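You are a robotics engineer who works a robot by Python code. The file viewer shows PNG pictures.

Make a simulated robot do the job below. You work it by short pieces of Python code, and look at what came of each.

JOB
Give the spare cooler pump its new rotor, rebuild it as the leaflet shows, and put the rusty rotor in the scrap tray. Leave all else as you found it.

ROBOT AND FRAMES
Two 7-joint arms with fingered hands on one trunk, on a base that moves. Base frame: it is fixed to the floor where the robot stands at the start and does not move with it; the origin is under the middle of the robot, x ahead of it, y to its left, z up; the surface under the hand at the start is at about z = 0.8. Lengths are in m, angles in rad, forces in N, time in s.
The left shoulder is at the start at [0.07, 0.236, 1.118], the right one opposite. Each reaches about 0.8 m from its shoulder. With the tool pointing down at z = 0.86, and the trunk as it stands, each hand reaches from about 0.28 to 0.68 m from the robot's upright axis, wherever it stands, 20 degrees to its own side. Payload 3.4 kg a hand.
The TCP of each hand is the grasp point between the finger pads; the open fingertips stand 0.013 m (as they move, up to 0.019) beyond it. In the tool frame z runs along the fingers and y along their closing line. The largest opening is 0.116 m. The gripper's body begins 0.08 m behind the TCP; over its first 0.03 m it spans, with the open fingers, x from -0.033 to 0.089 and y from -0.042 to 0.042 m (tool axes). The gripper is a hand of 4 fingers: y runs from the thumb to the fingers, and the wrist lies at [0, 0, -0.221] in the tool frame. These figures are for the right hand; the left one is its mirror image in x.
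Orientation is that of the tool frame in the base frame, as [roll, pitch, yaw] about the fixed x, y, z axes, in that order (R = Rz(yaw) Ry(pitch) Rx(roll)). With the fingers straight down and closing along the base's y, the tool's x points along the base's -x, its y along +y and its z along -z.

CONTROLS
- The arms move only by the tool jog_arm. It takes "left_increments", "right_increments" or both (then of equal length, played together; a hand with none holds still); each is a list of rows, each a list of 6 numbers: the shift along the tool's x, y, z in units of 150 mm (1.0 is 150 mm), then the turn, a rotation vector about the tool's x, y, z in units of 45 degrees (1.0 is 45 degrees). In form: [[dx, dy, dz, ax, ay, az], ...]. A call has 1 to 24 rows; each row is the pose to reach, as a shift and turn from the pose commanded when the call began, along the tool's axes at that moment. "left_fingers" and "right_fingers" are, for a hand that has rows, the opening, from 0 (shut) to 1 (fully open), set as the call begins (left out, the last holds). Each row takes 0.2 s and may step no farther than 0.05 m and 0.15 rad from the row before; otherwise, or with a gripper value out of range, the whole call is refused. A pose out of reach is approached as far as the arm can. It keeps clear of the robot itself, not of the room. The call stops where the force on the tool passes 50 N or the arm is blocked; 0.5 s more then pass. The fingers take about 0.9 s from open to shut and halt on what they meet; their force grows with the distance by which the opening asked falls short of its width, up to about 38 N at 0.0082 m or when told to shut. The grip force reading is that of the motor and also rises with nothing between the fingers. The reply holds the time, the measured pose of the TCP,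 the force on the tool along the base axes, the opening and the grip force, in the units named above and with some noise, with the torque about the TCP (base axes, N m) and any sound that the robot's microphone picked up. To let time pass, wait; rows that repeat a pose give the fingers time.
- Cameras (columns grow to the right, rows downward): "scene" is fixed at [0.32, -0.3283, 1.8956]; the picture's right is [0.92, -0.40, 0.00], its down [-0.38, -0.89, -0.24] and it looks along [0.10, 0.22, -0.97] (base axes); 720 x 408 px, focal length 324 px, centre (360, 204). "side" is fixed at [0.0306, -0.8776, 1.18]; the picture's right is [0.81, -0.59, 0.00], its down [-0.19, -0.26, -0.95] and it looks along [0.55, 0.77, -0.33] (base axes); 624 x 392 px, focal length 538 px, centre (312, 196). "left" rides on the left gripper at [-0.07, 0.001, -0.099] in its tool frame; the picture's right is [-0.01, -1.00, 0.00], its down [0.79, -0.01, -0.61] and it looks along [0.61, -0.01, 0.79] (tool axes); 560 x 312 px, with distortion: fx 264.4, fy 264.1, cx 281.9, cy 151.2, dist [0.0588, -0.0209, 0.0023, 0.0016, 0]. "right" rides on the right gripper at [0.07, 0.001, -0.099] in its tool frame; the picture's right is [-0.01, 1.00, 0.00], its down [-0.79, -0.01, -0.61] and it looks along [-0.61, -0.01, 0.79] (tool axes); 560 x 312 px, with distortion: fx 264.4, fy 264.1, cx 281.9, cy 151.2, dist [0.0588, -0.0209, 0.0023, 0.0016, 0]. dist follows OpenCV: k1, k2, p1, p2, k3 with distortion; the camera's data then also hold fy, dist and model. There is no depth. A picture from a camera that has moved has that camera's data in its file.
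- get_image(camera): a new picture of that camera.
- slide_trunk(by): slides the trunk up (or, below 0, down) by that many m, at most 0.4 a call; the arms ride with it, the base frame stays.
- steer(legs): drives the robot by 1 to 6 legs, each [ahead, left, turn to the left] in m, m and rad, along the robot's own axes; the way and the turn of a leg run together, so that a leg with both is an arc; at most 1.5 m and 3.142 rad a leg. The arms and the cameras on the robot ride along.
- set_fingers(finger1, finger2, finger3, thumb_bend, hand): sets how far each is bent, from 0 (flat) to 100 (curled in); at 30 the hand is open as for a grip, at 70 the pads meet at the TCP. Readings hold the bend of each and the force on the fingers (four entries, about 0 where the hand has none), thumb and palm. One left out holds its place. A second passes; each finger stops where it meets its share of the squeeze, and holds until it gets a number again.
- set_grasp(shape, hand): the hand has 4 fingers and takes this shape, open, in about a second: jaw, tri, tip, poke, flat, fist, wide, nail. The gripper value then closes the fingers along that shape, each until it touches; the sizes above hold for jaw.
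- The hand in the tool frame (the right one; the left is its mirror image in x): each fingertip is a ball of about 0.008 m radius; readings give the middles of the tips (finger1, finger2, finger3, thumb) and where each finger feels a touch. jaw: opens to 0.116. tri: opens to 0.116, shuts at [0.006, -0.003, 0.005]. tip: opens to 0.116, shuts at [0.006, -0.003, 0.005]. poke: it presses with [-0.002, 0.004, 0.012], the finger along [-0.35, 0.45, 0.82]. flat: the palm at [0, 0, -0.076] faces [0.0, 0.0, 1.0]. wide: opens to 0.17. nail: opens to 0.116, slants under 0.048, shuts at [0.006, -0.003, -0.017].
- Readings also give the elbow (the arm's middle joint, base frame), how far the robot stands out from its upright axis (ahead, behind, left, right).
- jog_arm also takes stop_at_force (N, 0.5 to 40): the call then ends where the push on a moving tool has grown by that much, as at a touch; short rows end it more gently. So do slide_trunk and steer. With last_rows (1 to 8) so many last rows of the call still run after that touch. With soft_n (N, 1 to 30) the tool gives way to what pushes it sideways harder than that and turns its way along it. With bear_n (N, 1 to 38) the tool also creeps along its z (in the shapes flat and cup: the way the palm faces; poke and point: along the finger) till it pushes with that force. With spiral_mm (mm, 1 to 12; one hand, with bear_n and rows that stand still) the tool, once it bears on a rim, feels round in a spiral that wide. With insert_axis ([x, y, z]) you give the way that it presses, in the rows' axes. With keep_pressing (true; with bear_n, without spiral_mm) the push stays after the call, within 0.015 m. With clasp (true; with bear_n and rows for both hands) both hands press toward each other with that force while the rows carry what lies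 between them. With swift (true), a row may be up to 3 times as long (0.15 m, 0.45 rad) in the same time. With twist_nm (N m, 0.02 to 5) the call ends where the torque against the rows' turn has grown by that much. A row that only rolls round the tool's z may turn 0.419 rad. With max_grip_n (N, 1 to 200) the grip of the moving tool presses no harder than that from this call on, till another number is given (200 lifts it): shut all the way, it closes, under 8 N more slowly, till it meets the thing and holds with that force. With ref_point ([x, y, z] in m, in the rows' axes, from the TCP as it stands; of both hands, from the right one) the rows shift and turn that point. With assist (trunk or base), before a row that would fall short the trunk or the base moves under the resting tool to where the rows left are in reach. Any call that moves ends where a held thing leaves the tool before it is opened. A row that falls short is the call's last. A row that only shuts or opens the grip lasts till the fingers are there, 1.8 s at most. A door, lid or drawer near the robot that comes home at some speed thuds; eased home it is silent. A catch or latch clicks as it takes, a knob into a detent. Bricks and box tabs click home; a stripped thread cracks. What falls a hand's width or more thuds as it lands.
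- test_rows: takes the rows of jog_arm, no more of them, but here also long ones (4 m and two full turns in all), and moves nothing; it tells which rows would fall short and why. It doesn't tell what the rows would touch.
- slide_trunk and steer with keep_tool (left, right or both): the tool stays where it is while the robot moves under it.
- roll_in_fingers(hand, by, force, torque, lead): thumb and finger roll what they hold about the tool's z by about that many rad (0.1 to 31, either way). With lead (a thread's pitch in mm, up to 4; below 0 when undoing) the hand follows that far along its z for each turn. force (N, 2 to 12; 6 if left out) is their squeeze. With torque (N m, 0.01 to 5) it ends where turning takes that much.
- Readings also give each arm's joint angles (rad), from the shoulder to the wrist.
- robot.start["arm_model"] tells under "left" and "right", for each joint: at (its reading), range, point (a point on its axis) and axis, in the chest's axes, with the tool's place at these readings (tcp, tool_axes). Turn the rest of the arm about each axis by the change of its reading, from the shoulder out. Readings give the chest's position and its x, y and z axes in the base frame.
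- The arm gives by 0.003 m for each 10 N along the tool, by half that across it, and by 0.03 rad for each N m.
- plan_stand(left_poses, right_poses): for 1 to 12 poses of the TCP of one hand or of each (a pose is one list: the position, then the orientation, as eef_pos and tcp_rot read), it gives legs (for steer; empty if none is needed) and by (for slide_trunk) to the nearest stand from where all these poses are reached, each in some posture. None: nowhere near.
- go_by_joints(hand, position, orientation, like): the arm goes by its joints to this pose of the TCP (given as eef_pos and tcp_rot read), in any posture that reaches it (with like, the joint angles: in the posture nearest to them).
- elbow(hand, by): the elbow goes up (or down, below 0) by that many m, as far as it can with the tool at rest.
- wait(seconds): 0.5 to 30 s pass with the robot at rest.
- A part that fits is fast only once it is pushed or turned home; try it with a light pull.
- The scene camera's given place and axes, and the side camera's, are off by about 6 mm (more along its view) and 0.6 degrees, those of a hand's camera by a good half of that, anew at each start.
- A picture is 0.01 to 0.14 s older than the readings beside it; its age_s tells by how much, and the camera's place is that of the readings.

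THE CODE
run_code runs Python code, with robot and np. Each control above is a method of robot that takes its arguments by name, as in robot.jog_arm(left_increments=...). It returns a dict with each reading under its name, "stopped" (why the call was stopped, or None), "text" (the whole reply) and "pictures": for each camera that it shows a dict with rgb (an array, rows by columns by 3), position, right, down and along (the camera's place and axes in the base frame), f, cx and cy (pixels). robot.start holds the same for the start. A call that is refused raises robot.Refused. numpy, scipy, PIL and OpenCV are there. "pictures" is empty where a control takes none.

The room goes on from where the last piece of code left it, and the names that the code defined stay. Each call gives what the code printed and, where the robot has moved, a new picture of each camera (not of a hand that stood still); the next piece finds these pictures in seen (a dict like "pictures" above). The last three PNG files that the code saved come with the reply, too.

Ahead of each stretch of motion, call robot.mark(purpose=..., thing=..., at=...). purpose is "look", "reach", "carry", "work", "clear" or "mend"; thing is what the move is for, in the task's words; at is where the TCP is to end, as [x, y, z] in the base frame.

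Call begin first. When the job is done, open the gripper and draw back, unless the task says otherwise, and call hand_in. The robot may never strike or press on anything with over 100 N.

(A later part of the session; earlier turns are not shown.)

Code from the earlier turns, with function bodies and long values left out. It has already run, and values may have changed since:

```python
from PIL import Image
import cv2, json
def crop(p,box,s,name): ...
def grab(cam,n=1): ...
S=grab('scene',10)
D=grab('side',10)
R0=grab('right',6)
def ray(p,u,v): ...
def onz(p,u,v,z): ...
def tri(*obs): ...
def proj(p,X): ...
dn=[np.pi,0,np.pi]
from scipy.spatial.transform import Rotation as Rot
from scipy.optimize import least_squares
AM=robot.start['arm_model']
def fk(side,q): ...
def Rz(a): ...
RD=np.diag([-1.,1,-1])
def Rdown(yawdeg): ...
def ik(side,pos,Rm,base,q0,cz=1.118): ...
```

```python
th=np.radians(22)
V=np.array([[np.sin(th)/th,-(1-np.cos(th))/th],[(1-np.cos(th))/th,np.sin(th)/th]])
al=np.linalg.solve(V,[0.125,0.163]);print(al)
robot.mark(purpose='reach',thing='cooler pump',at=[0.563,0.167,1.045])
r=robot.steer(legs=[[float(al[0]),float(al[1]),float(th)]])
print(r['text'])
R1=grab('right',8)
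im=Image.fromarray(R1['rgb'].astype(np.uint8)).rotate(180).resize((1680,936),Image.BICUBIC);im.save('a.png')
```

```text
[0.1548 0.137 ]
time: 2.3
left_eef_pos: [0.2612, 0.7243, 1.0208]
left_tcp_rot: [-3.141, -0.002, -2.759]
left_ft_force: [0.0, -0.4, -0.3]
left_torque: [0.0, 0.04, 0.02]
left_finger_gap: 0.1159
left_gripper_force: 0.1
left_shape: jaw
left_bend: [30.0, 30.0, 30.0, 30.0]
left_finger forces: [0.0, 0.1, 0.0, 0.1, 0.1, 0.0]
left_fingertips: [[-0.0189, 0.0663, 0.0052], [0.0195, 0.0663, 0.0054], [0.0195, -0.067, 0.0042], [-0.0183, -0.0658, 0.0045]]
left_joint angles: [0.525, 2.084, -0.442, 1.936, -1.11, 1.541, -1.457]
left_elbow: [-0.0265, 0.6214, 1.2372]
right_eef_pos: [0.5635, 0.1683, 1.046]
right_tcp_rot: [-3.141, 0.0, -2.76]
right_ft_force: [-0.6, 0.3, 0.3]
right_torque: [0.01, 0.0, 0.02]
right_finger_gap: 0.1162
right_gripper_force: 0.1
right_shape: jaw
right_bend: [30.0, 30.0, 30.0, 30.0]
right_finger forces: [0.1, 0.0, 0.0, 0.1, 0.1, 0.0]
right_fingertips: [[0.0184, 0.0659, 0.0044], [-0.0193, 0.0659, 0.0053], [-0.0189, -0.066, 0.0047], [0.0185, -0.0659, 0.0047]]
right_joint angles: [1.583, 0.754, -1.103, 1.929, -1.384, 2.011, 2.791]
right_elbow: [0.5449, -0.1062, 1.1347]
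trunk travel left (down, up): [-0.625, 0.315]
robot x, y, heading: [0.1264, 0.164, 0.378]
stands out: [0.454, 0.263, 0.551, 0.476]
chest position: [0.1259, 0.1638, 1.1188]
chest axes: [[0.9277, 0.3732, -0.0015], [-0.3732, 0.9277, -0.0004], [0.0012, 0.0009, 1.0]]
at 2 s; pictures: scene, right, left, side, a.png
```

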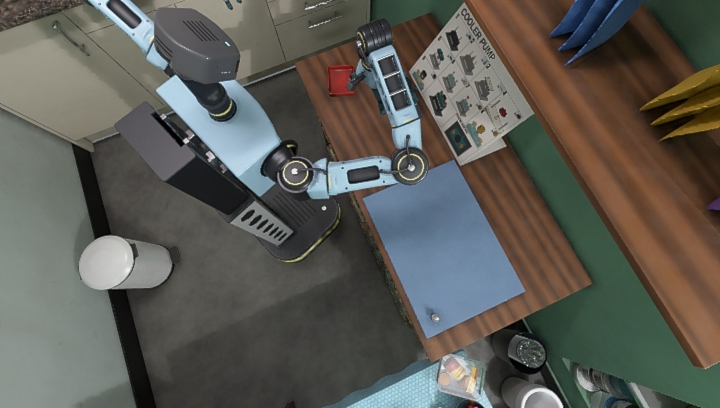

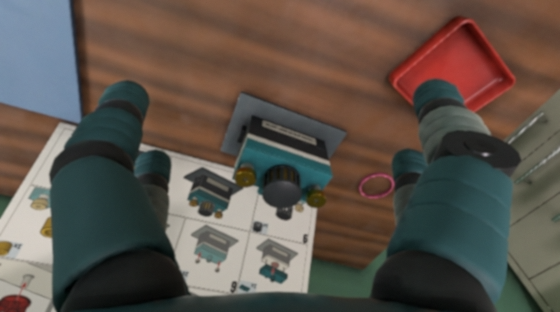

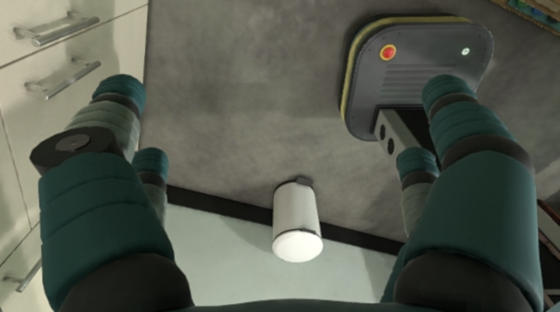

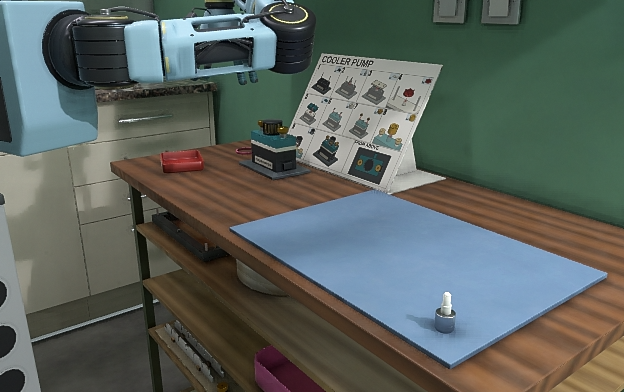

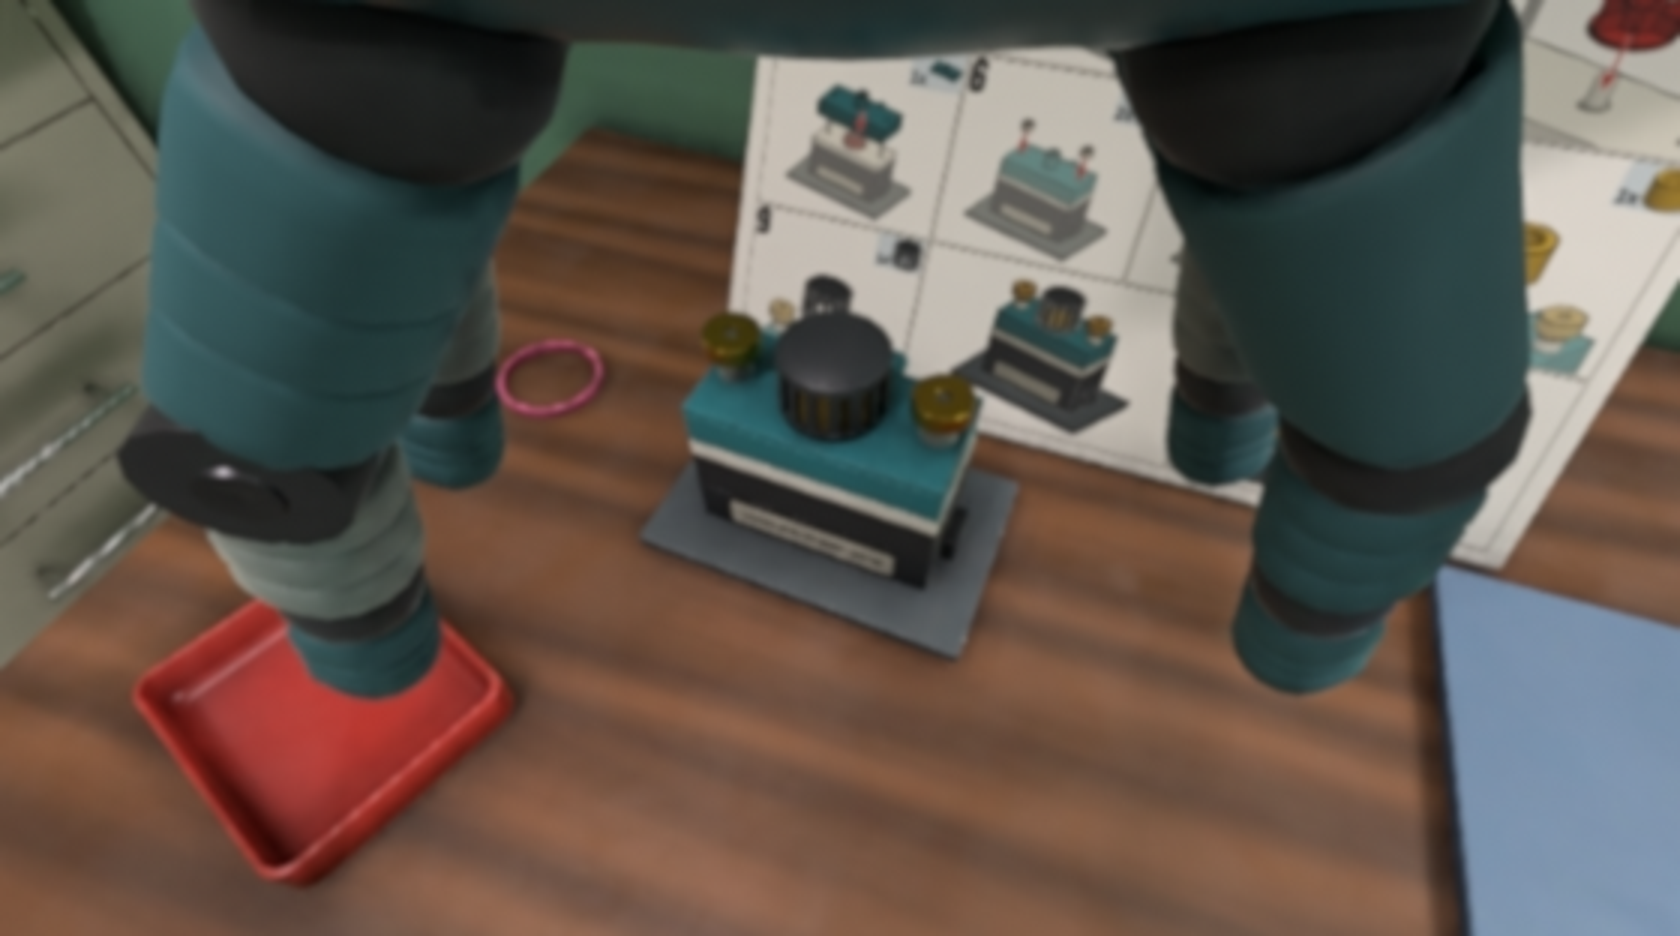

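```python
from scipy.spatial.transform import Slerp
last=r
LOG=[]
def pose(rr=None,h='right'):
    rr=rr or last
    return np.array(rr[h+'_eef_pos']),Rot.from_euler('xyz',rr[h+'_tcp_rot']).as_matrix()
def brief(rr,h='right'):
    p,Rm=pose(rr,h)
    tilt=np.degrees(Rm[:2,2]); yaw=np.degrees(np.arctan2(-Rm[1,0],-Rm[0,0]))
    print('t',rr['time'],'stop:',rr['stopped'],'| p',p,'yaw %.1f'%yaw,'tilt',tilt.round(2),'F',rr[h+'_ft_force'],'T',rr[h+'_torque'],'gap',rr[h+'_finger_gap'],'grip',rr[h+'_gripper_force'],'ff',rr[h+'_finger forces'])
    for ln in rr['text'].split('\n'):
        k=ln.split(':')[0]
        if not(k.startswith('left_') or k.startswith('right_') or k in('time','trunk travel left (down, up)','robot x, y, heading','stands out','chest position','chest axes')): print('   >',ln)
        elif k.startswith(h) and ('touch' in k or 'mean' in k): print('   >',ln)
def rows_for(p0,R0,wps,step=0.042,astep=0.125,blend=0.05,ramp=2.5):
    P_=[p0]+[np.array(w[0],float) for w in wps]
    Rs=[R0]
    for w in wps: Rs.append(Rs[-1] if w[1] is None else w[1])
    sl=Slerp(np.arange(len(P_)),Rot.from_matrix(np.array(Rs)))
    Q=[np.r_[p,i] for i,p in enumerate(P_)]
    pts=[Q[0]]
    for i in range(1,len(Q)-1):
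        la=np.linalg.norm(P_[i]-P_[i-1])+1e-9;lb=np.linalg.norm(P_[i+1]-P_[i])+1e-9
        bl=wps[i-1][2] if len(wps[i-1])>2 else blend
        a=Q[i]+(Q[i-1]-Q[i])*min(bl/la,0.5 if i>1 else 0.9);b=Q[i]+(Q[i+1]-Q[i])*min(bl/lb,0.5 if i<len(Q)-2 else 0.9)
        s=pts[-1]
        pts+=[s+(a-s)*t for t in np.linspace(0,1,30)[1:]]
        pts+=[(1-t)**2*a+2*t*(1-t)*Q[i]+t*t*b for t in np.linspace(0,1,30)[1:]]
    s=pts[-1];pts+=[s+(Q[-1]-s)*t for t in np.linspace(0,1,30)[1:]]
    pts=np.array(pts);pts[:,3]=np.clip(pts[:,3],0,len(P_)-1);rot=sl(pts[:,3])
    ds=np.maximum(np.linalg.norm(np.diff(pts[:,:3],axis=0),axis=1)/step,(rot[:-1].inv()*rot[1:]).magnitude()/astep)+1e-9
    s=np.r_[0,np.cumsum(ds)];L=s[-1]
    n=max(1,int(np.ceil(L)))
    while True:
        v=np.minimum(1,np.minimum(np.arange(1,n+1),np.arange(n,0,-1))/ramp)
        if v.sum()>=L: break
        n+=1
    ss=np.cumsum(v)/v.sum()*L
    out=[]
    for x in ss:
        q=np.array([np.interp(x,s,pts[:,k]) for k in range(4)])
        Rm=sl(min(q[3],len(P_)-1)).as_matrix()
        out.append(np.r_[R0.T@(q[:3]-p0)/0.15,Rot.from_matrix(R0.T@Rm).as_rotvec()/(np.pi/4)].tolist())
    return out
def move(wps,h='right',gap=None,step=0.042,astep=0.125,blend=0.05,ramp=2.5,test=False,start=None,**kw):
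    global last
    p0,R0=start if start is not None else pose(None,h)
    rows=rows_for(p0,R0,wps,step,astep,blend,ramp)
    if test:
        print(len(rows),robot.test_rows(**{h+'_increments':rows})['text']);return
    assert len(rows)<=24,len(rows)
    a={h+'_increments':rows}
    if gap is not None: a[h+'_fingers']=float(np.clip(gap/0.116,0,1))
    last=robot.jog_arm(**a,**kw);LOG.append(last['text']);brief(last,h);return last
def rel(ds,h='right',gap=None,**kw):
    # rows as base-frame shifts from the commanded pose
    global last
    p0,R0=pose(None,h)
    rows=[np.r_[R0.T@np.array(d,float)/0.15,0,0,0].tolist() for d in ds]
    a={h+'_increments':rows}
    if gap is not None: a[h+'_fingers']=float(np.clip(gap/0.116,0,1))
    last=robot.jog_arm(**a,**kw);LOG.append(last['text']);brief(last,h);return last
def show(p,name,s=3,box=None,flip=True,gain=1.0):
    a=np.clip(255*(np.asarray(p['rgb'],float)/255)**(1/gain),0,255).astype(np.uint8)
    im=Image.fromarray(a)
    if box: im=im.crop(box)
    if flip: im=im.rotate(180)
    im.resize((int(im.width*s),int(im.height*s)),Image.BICUBIC).save(name)
Rl=Rot.from_euler('y',-40,degrees=True).as_matrix()@Rdown(0)
print(Rl[:,2])
move([((0.765,0.075,1.055),Rl)],test=True)
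robot.mark(purpose='look',thing='leaflet',at=[0.765,0.075,1.055])
move([((0.765,0.075,1.055),Rl)])
R2=grab('right',10);show(R2,'a.png',3)
```

```text
[ 0.6428  0.     -0.766 ]
8 every row is in reach
right fingertips at the last pose, as now bent (base frame): [[0.753, 0.14, 1.039], [0.782, 0.14, 1.063], [0.782, 0.008, 1.064], [0.753, 0.008, 1.039]]
t 5.1 stop: None | p [0.7648 0.0755 1.0555] yaw 0.1 tilt [36.78  0.02] F [0.2, -0.6, -0.4] T [0.01, 0.04, 0.01] gap 0.1162 grip 0.0 ff [0.1, 0.0, 0.0, 0.1, 0.0, 0.1]
   > right joints allow a turn about the tool's z of: [0.349, -5.76]
at 5 s; pictures: scene, right, side, a.png
```

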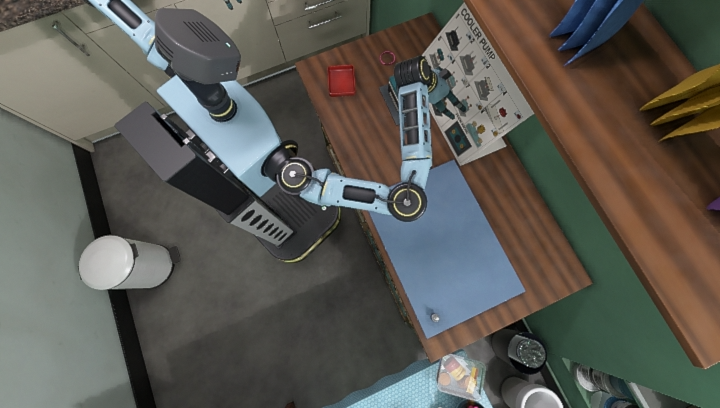

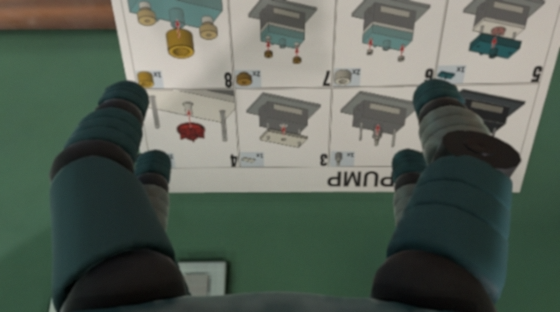

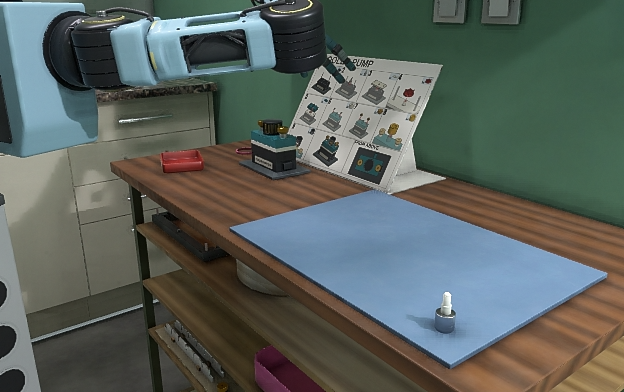

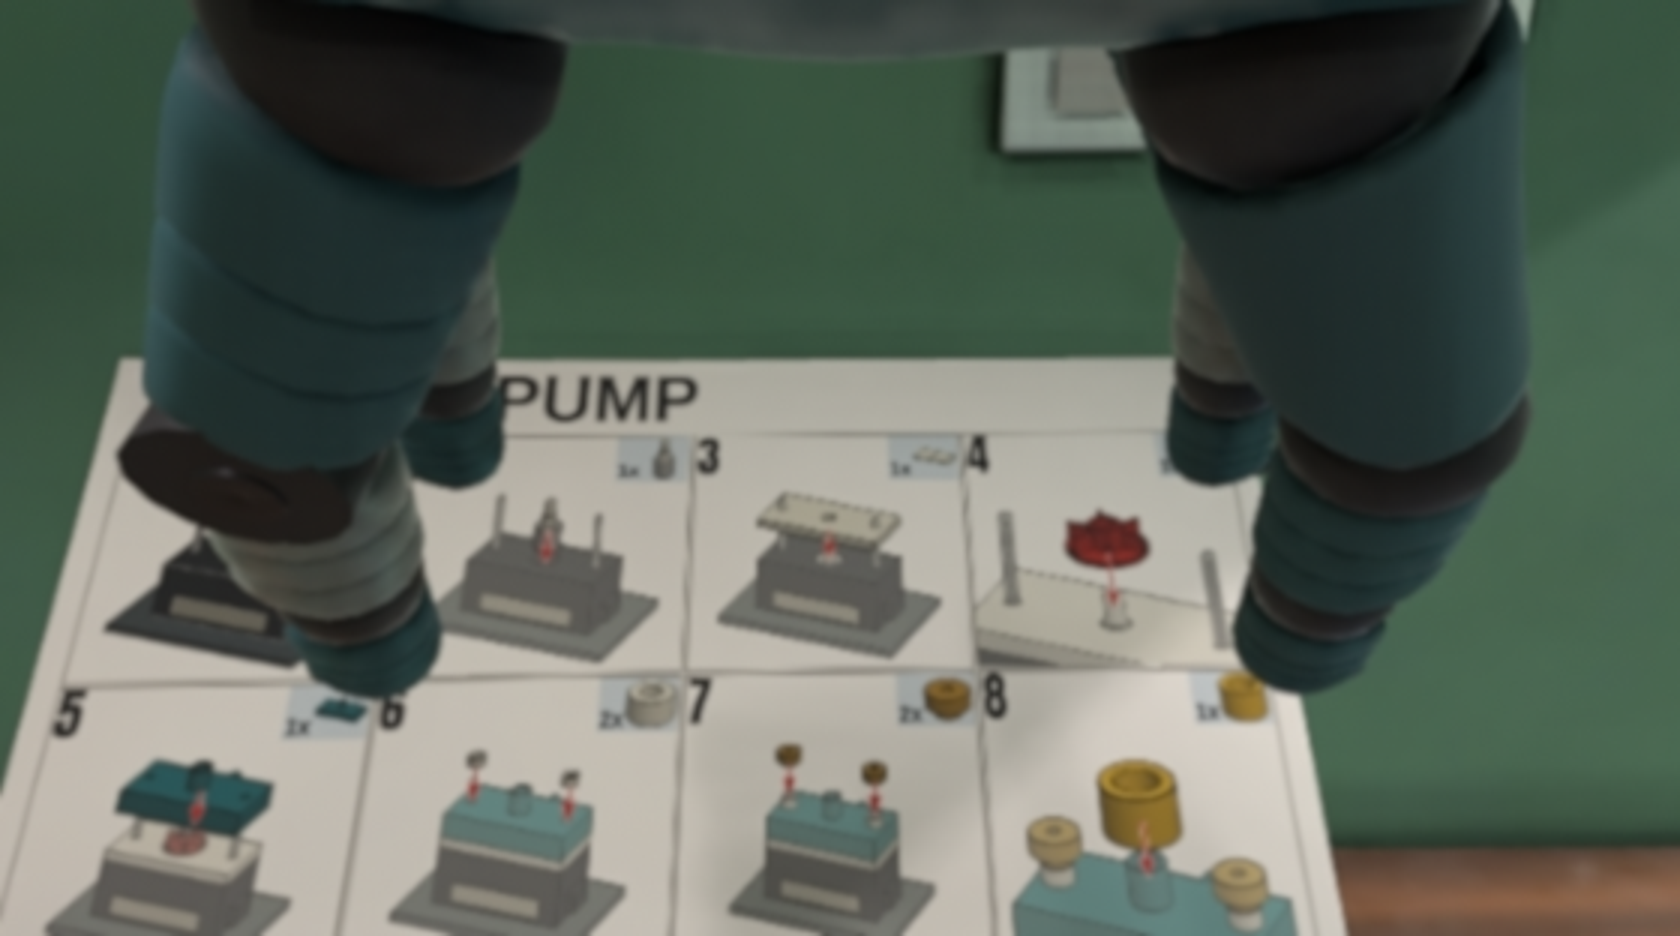

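```python
def sharp(p,sig=1.1,k=0.01):
    a=np.asarray(p['rgb'],float);pad=16
    a=np.pad(a,((pad,pad),(pad,pad),(0,0)),mode='reflect')
    fy=np.fft.fftfreq(a.shape[0])[:,None];fx=np.fft.fftfreq(a.shape[1])[None,:]
    H=np.exp(-2*np.pi**2*sig**2*(fx**2+fy**2));W=H/(H*H+k)*(1+k)
    o=np.real(np.fft.ifft2(np.fft.fft2(a,axes=(0,1))*W[...,None],axes=(0,1)))[pad:-pad,pad:-pad]
    q=dict(p);q['rgb']=np.clip(o,0,255);return q
def zoom(p,name,box,s,gain=1.2,sh=True,marks=None):
    # upright pixel grid, ticks in picture pixels
    from PIL import ImageDraw
    q=sharp(p) if sh else p
    a=np.clip(255*(np.asarray(q['rgb'],float)/255)**(1/gain),0,255).astype(np.uint8)
    im=Image.fromarray(a).crop(box);im=im.resize((int(im.width*s),int(im.height*s)),Image.BICUBIC)
    d=ImageDraw.Draw(im)
    for u in range((box[0]//10+1)*10,box[2],10):
        x=(u+.5-box[0])*s;d.line([x,0,x,8],fill='yellow');d.text((x+2,8),str(u),fill='yellow')
    for v in range((box[1]//10+1)*10,box[3],10):
        y=(v+.5-box[1])*s;d.line([0,y,8,y],fill='yellow');d.text((10,y-5),str(v),fill='yellow')
    for m in (marks or []):
        uv=np.array([proj(p,X) for X in m]);xy=[((u+.5-box[0])*s,(v+.5-box[1])*s) for u,v in uv]
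        if len(xy)==1: x,y=xy[0];d.line([x-6,y,x+6,y],fill='lime');d.line([x,y-6,x,y+6],fill='lime')
        else: d.line(xy,fill='lime')
    im.save(name)
def circ(c,r,n=40): return [np.array(c)+r*np.array([np.cos(a),np.sin(a),0]) for a in np.linspace(0,2*np.pi,n)]
show(sharp(R2),'a.png',6,(140,0,400,175))
zoom(R1,'b.png',(210,85,360,225),9)
```

```text
at 5 s; pictures: a.png, b.png
```

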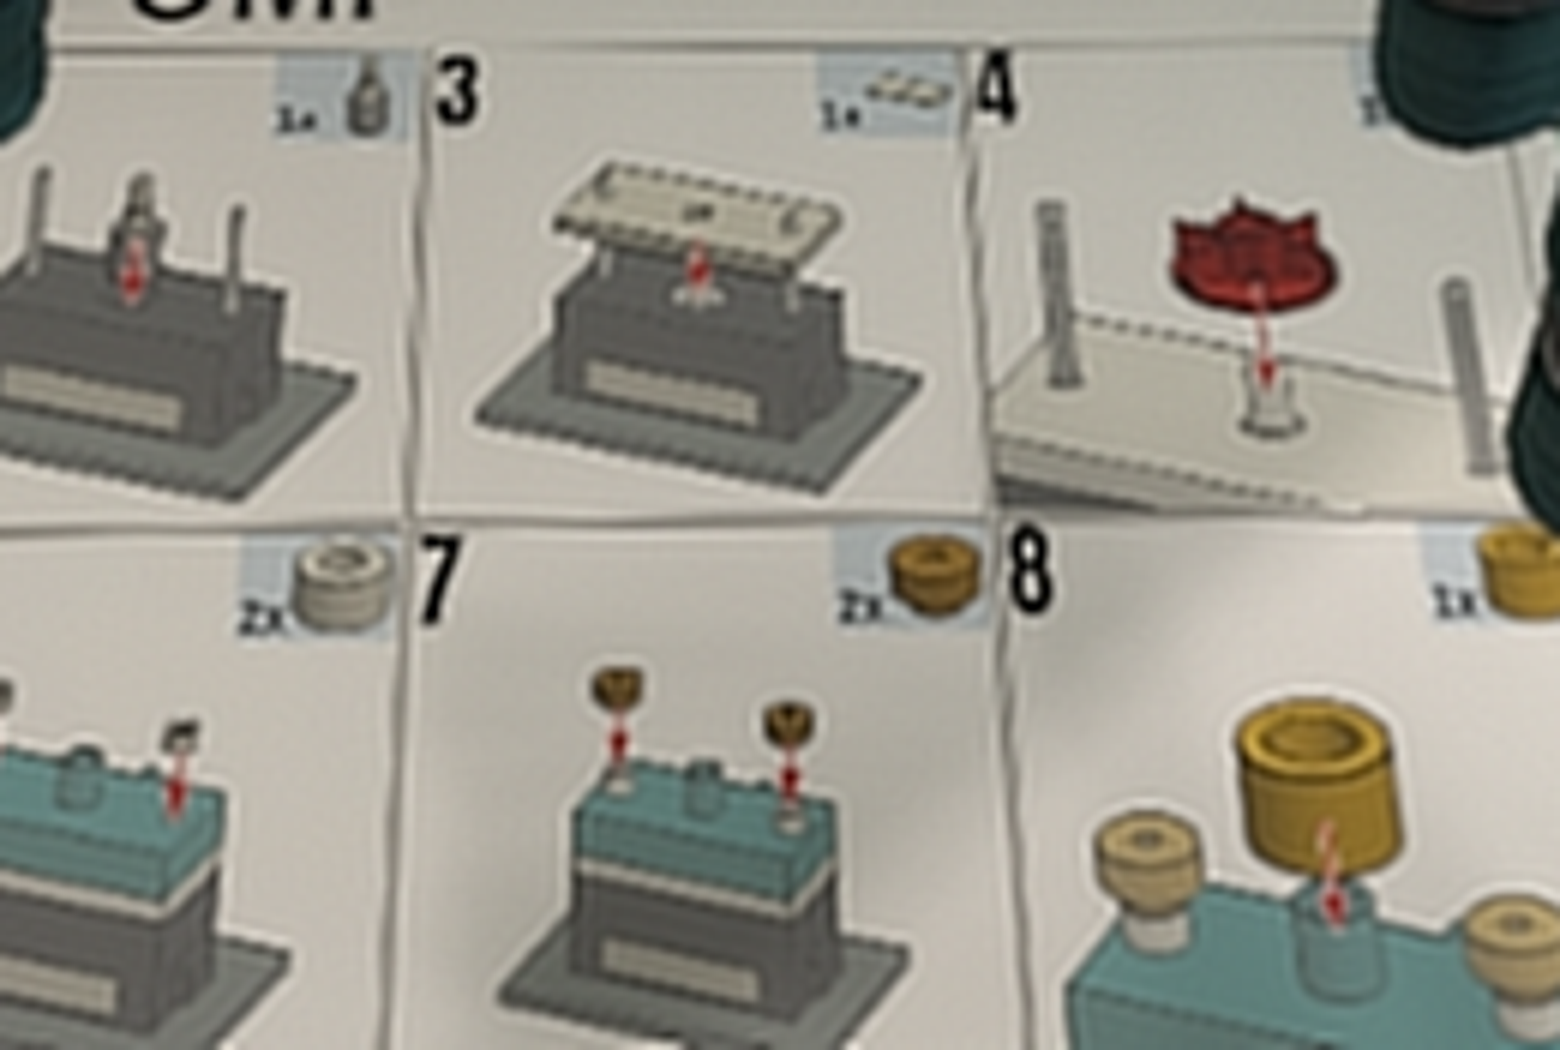

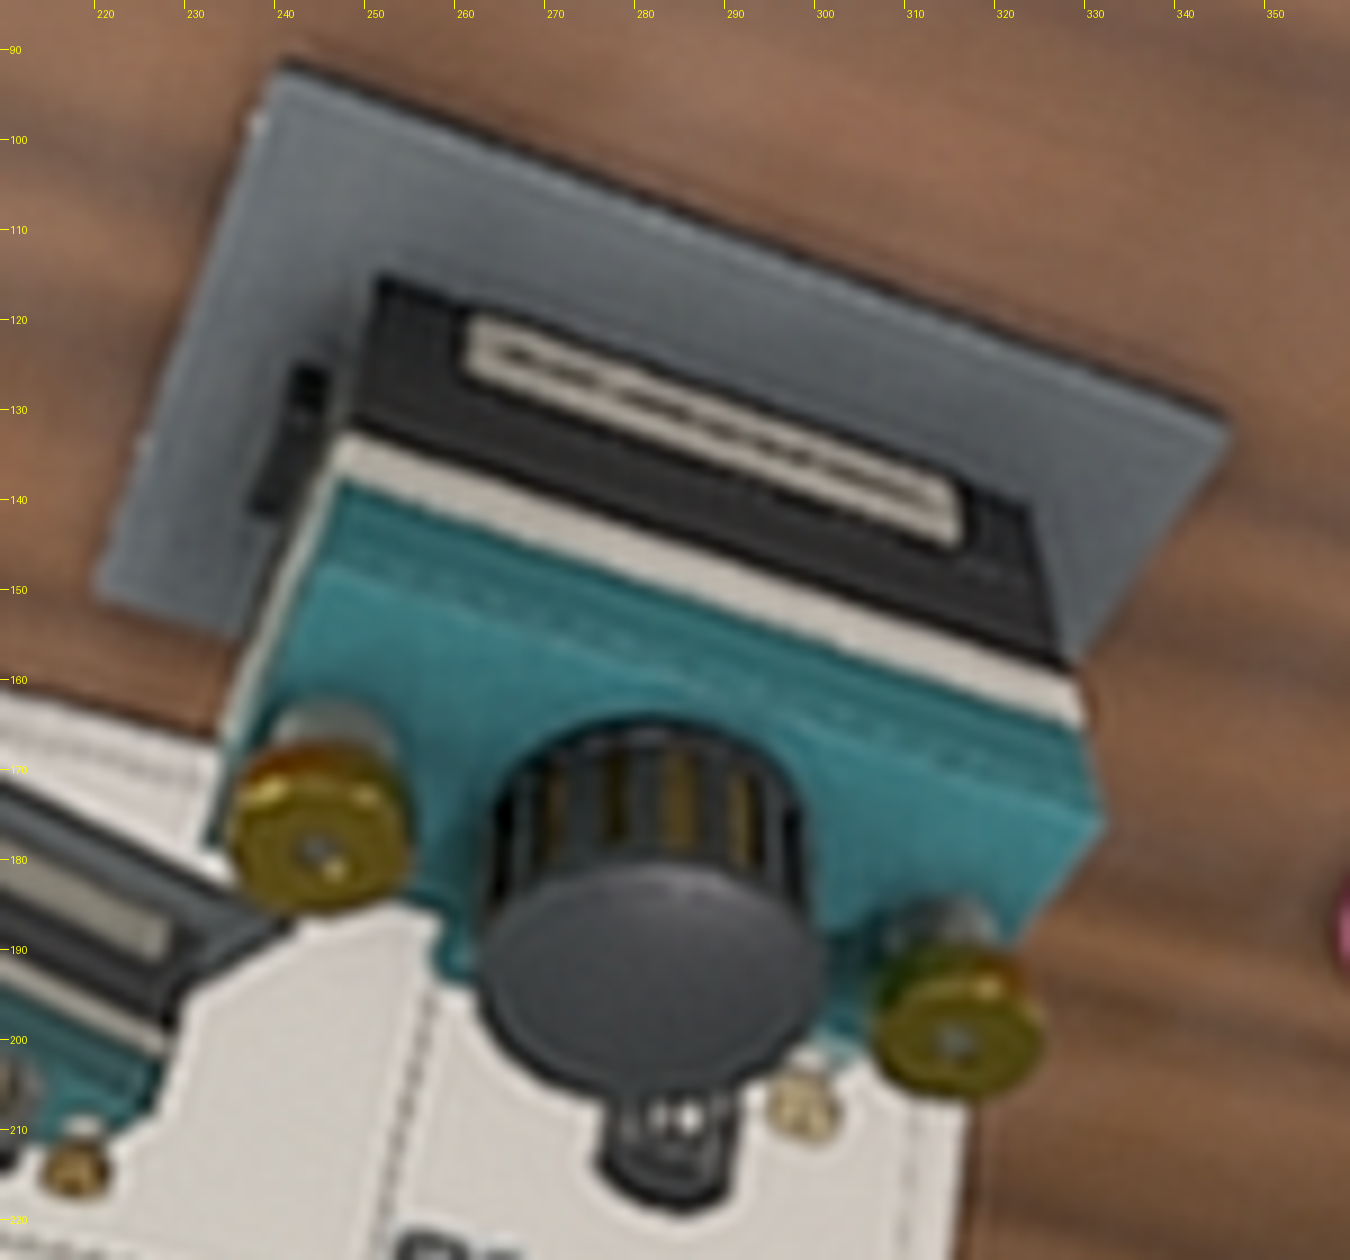

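```python
print('cap',tri((R1,281.7,193.9),(D,272.2,121.0)))
print('nutN',tri((R1,244.5,178.9),(D,282.6,126.8)))
print('FR',tri((R1,240.9,92.8),(D,272.6,176.6)))
print('BR',tri((R1,220.3,150.4),(D,310,170.2)))
print('FL',tri((R1,346.2,132.3),(D,238.5,162.3)))
for z in (0.915,0.92,0.925): print(z,onz(R1,281.7,193.9,z),onz(R1,244.5,178.9,z),onz(R1,315.8,200.3,z))
tgt=(0.715,0.222,0.985)
move([((0.725,0.16,1.01),Rot.from_euler('y',-12,degrees=True).as_matrix()@Rdown(60)),(tgt,Rdown(90))],test=True,blend=0.08)
```

```text
cap (array([0.7108, 0.2266, 0.9265]), [0.0007, 0.0007])
nutN (array([0.7099, 0.1795, 0.9201]), [0.0004, 0.0004])
FR (array([0.6591, 0.147 , 0.8144]), [0.0005, 0.0005])
BR (array([0.7649, 0.1442, 0.8131]), [0.0013, 0.0013])
FL (array([0.662 , 0.3127, 0.8118]), [0.0028, 0.0028])
0.915 [0.7229 0.2309 0.915 ] [0.7153 0.1803 0.915 ] [0.7178 0.2756 0.915 ]
0.92 [0.718 0.229 0.92 ] [0.7105 0.1794 0.92  ] [0.713  0.2727 0.92  ]
0.925 [0.7131 0.2271 0.925 ] [0.7058 0.1786 0.925 ] [0.7082 0.2698 0.925 ]
16 every row is in reach
right fingertips at the last pose, as now bent (base frame): [[0.648, 0.202, 0.98], [0.648, 0.24, 0.98], [0.78, 0.24, 0.98], [0.78, 0.202, 0.98]]
at 5 s; pictures: scene, side
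```

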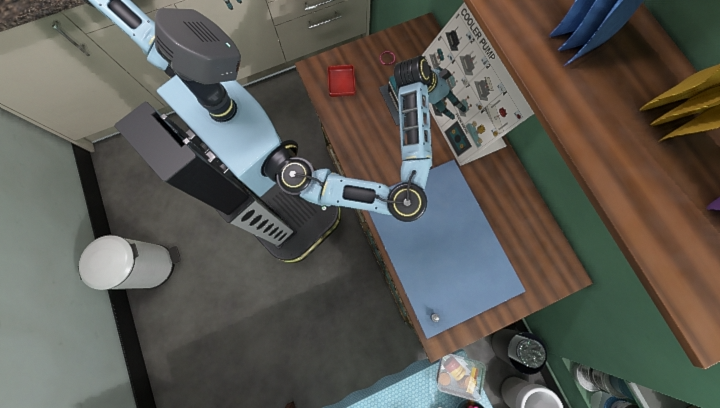

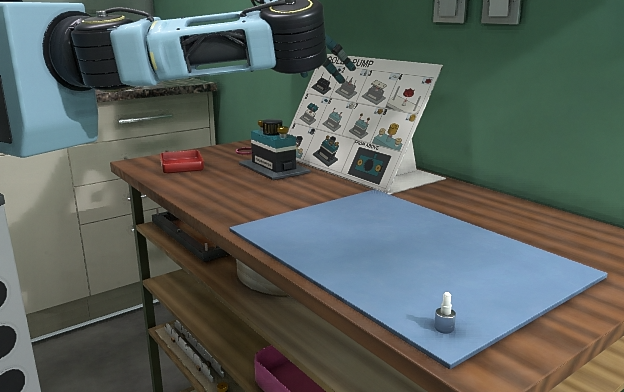

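```python
tgt=(0.711,0.225,0.972)
robot.mark(purpose='reach',thing='pump cage',at=list(tgt))
move([((0.722,0.17,1.005),Rot.from_euler('y',-12,degrees=True).as_matrix()@Rdown(62)),(tgt,Rdown(89))],blend=0.08,gap=0.075)
print(last['right_fingertips'],last['right_joint angles'],last['chest position'])
R3=grab('right',10);zoom(R3,'a.png',(170,0,400,210),6)
```

```text
t 8.8 stop: None | p [0.7096 0.2248 0.9709] yaw 89.0 tilt [ 0.02 -0.17] F [-0.1, -0.3, -0.1] T [-0.01, 0.0, 0.02] gap 0.0763 grip 0.0 ff [0.0, 0.0, 0.1, 0.0, 0.0, 0.1]
   > right joints allow a turn about the tool's z of: [1.745, -4.014]
[[0.0189, 0.0462, 0.0041], [-0.0188, 0.0462, 0.0047], [-0.0198, -0.0459, 0.0051], [0.019, -0.0466, 0.0053]] [1.642, 0.494, -1.433, 1.227, -1.571, 1.754, 1.136] [0.1265, 0.1654, 1.1161]
at 9 s; pictures: scene, right, side, a.png
```

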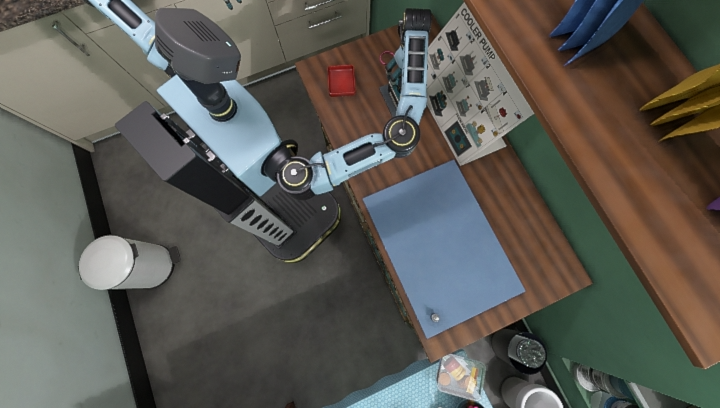

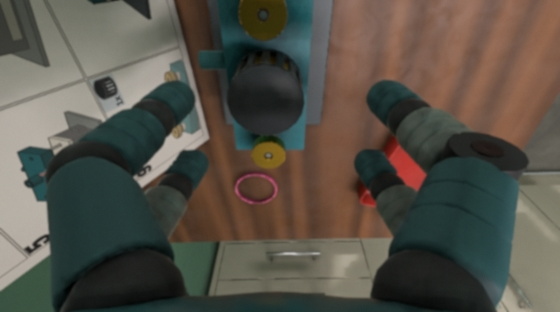

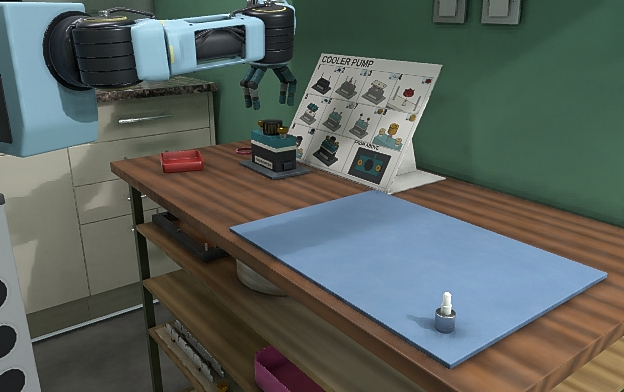

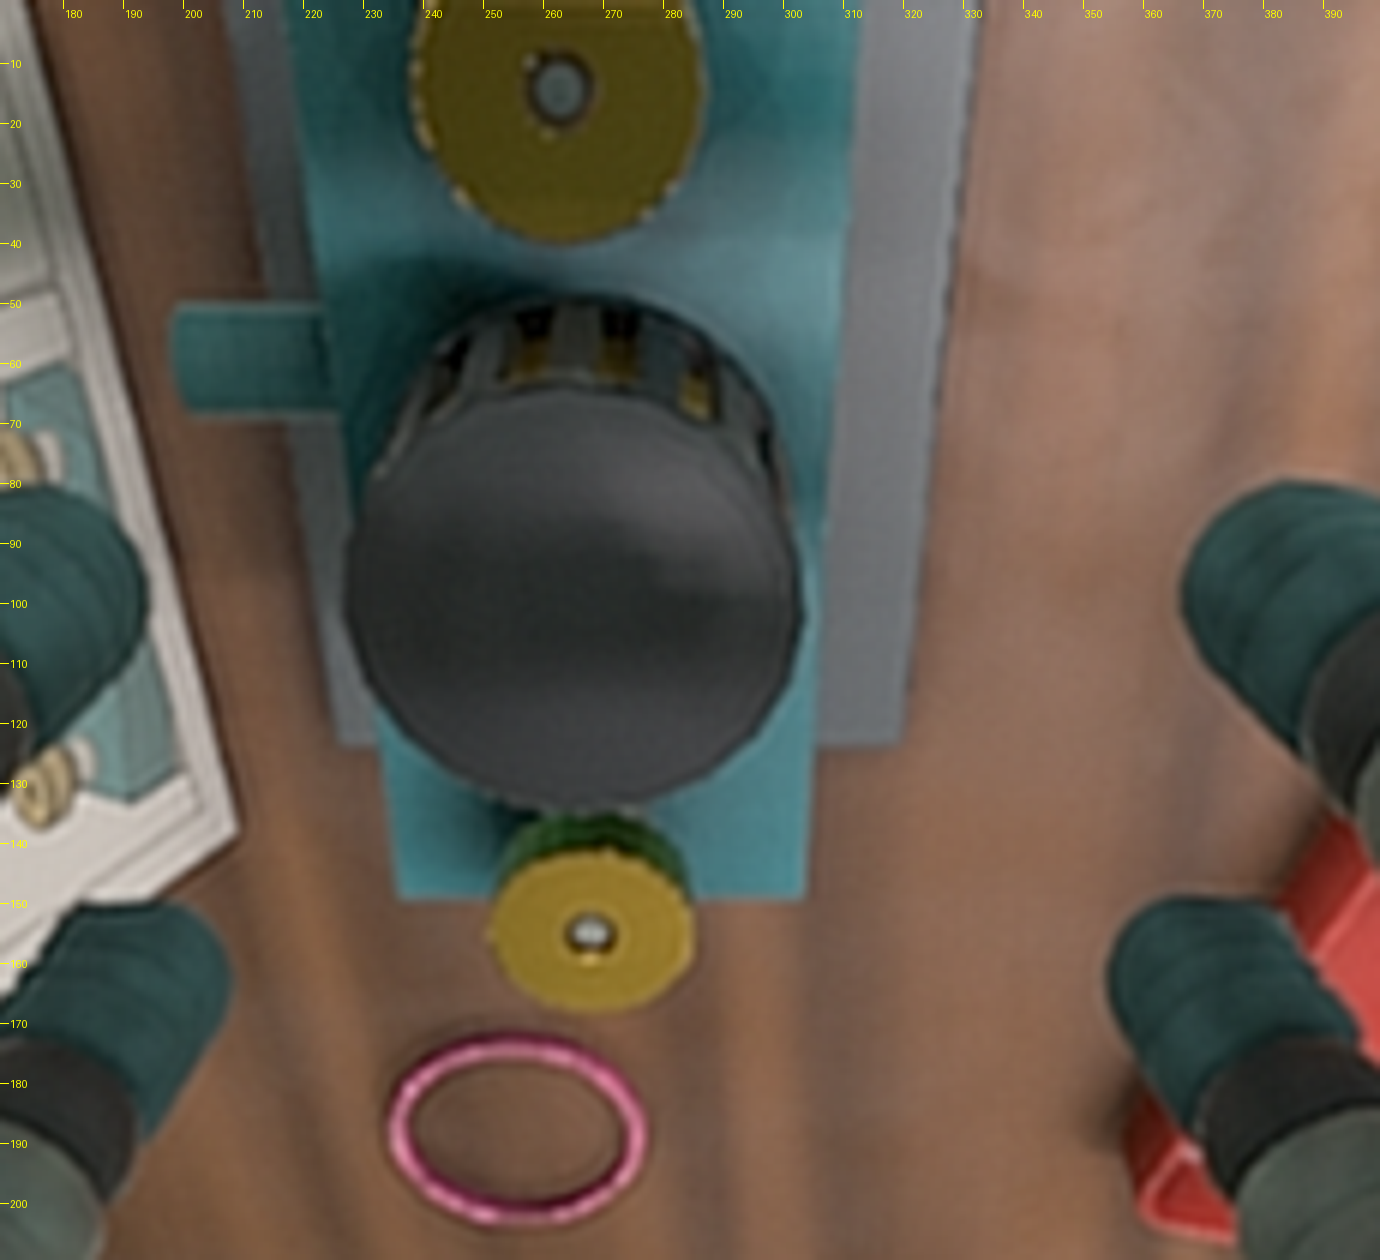

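```python
print('studN',tri((R1,244.5,178.9),(R3,262.8,14.5)))
print('studF',tri((R1,315.8,200.3),(R3,267.8,155.3)))
print('cap',tri((R1,281.7,193.9),(R3,265.3,101.5)))
g=robot.get_image(camera='right');print([k for k in g.keys()]); print(g['text'][:300])
def sph(p,c,r):
    o=np.array(p['position']);d=c-o;L=np.linalg.norm(d);d/=L
    a=np.cross(d,[0.3,0.2,1]);a/=np.linalg.norm(a);b=np.cross(d,a)
    return [c-d*r*r/L+r*np.sqrt(1-(r/L)**2)*(a*np.cos(t)+b*np.sin(t)) for t in np.linspace(0,2*np.pi,40)]
p,Rm=pose()
print('cam in tool',Rm.T@(R3['position']-p),Rm.T@R3['right'],Rm.T@R3['down'],Rm.T@R3['along'])
tips=[p+Rm@np.array([sx*0.019,sy*0.0462,0.005]) for sx,sy in[(1,1),(-1,1),(-1,-1),(1,-1)]]
zoom(R3,'a.png',(130,60,430,210),5,marks=[sph(R3,t,0.008) for t in tips],gain=1.5)
D3=grab('side',8)
zoom(D3,'b.png',(225,60,325,185),9,sh=False,marks=[sph(D3,t,0.008) for t in tips])
```

```text
studN (array([0.7191, 0.1816, 0.9111]), [0.0007, 0.0007])
studF (array([0.7221, 0.2785, 0.9109]), [0.0005, 0.0005])
cap (array([0.7206, 0.2302, 0.9175]), [0.0002, 0.0002])
['stopped', 'text', 'taken', 'pictures']
taken
cam in tool [ 0.071   0.0005 -0.0996] [-0.0102  0.9999  0.0005] [-0.7942 -0.0079 -0.6075] [-0.6075 -0.0066  0.7944]
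at 9 s; pictures: a.png, b.png
```

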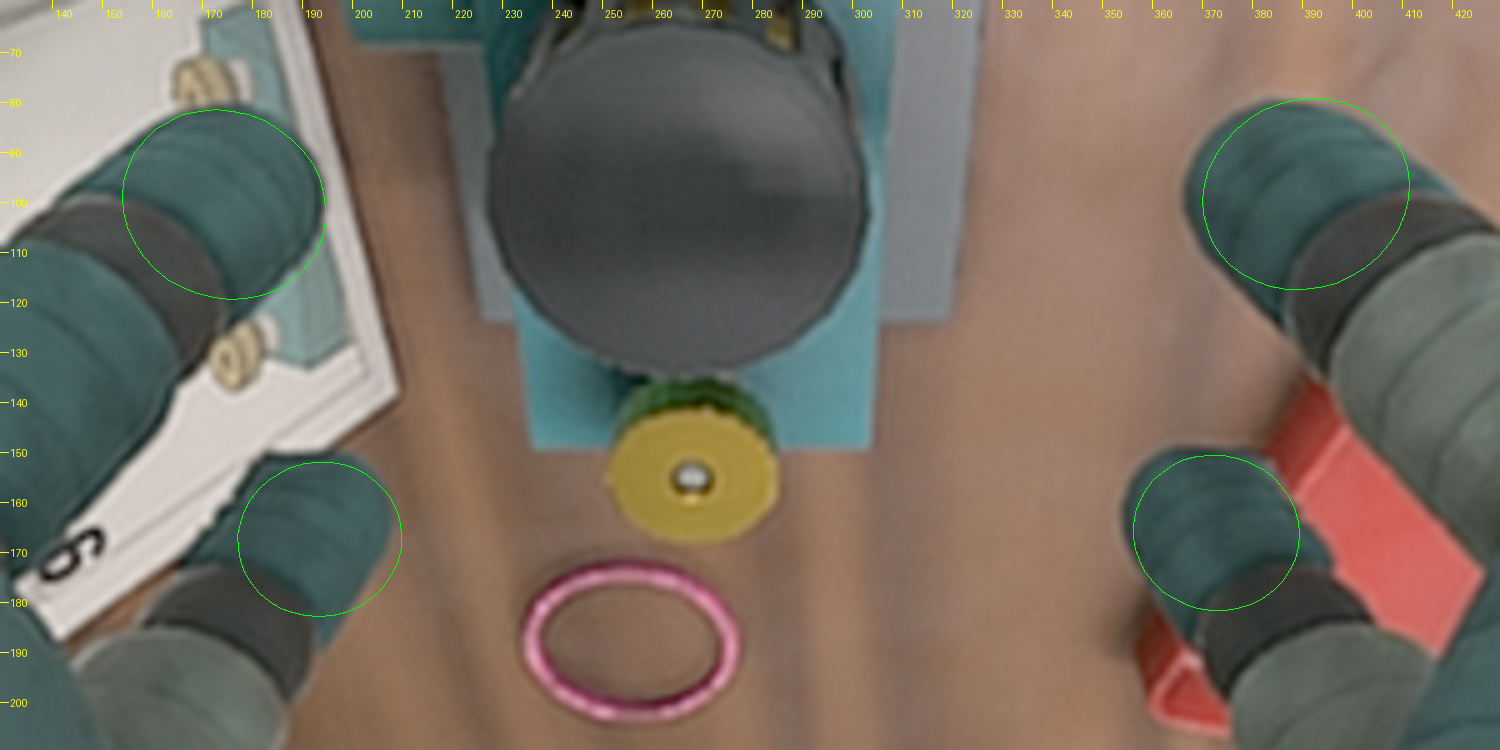

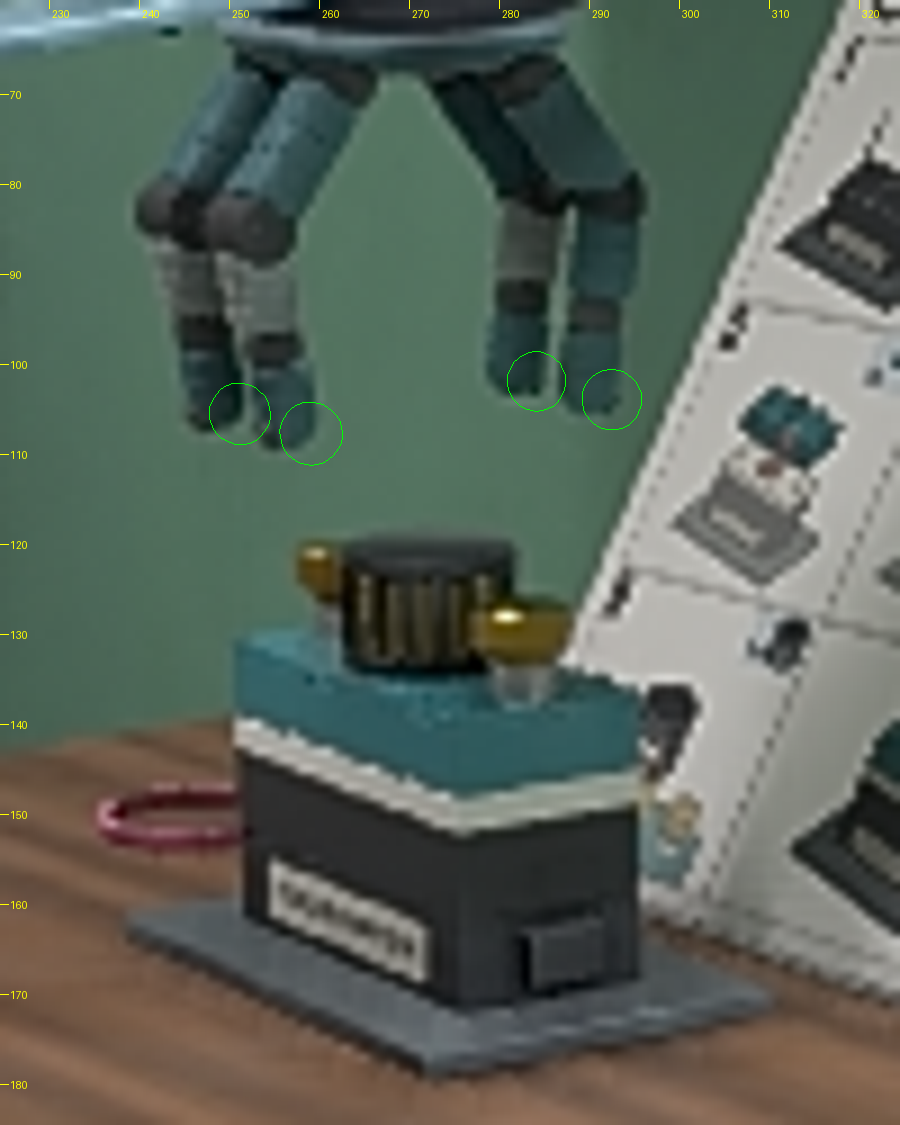

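```python
def grab(cam,n=8):
    ps=[robot.get_image(camera=cam)['pictures'][cam] for i in range(n)]
    p=dict(ps[-1])
    for k in('rgb','position','right','down','along'): p[k]=np.mean([np.asarray(q[k],np.float64) for q in ps],axis=0)
    p['sd']=np.std([q['position'] for q in ps],axis=0)
    if cam=='side': p['cx']-=3.0;p['cy']-=1.7
    return p
t=grab('right',10);print(t['position'],t['sd'],R3['position'])
YAW=88.2;RP=Rdown(YAW)
C=np.array([0.7204,0.230])
robot.mark(purpose='reach',thing='pump cage',at=[*C,0.909])
move([((*C,0.945),RP),((*C,0.909),RP)],step=0.025,blend=0.015,ramp=2,gap=0.066)
R4=grab('right',8);zoom(R4,'a.png',(150,20,410,240),5,gain=1.5)
```

```text
[0.7078 0.1541 1.0707] [0. 0. 0.] [0.7078 0.1541 1.0707]
t 10.2 stop: None | p [0.7213 0.2289 0.9083] yaw 88.2 tilt [-0.03  0.12] F [0.3, -0.3, 0.1] T [-0.01, 0.0, 0.03] gap 0.066 grip 0.1 ff [0.0, 0.0, 0.0, 0.0, 0.0, 0.1]
   > right joints allow a turn about the tool's z of: [1.92, -4.014]
at 10 s; pictures: scene, right, side, a.png
```

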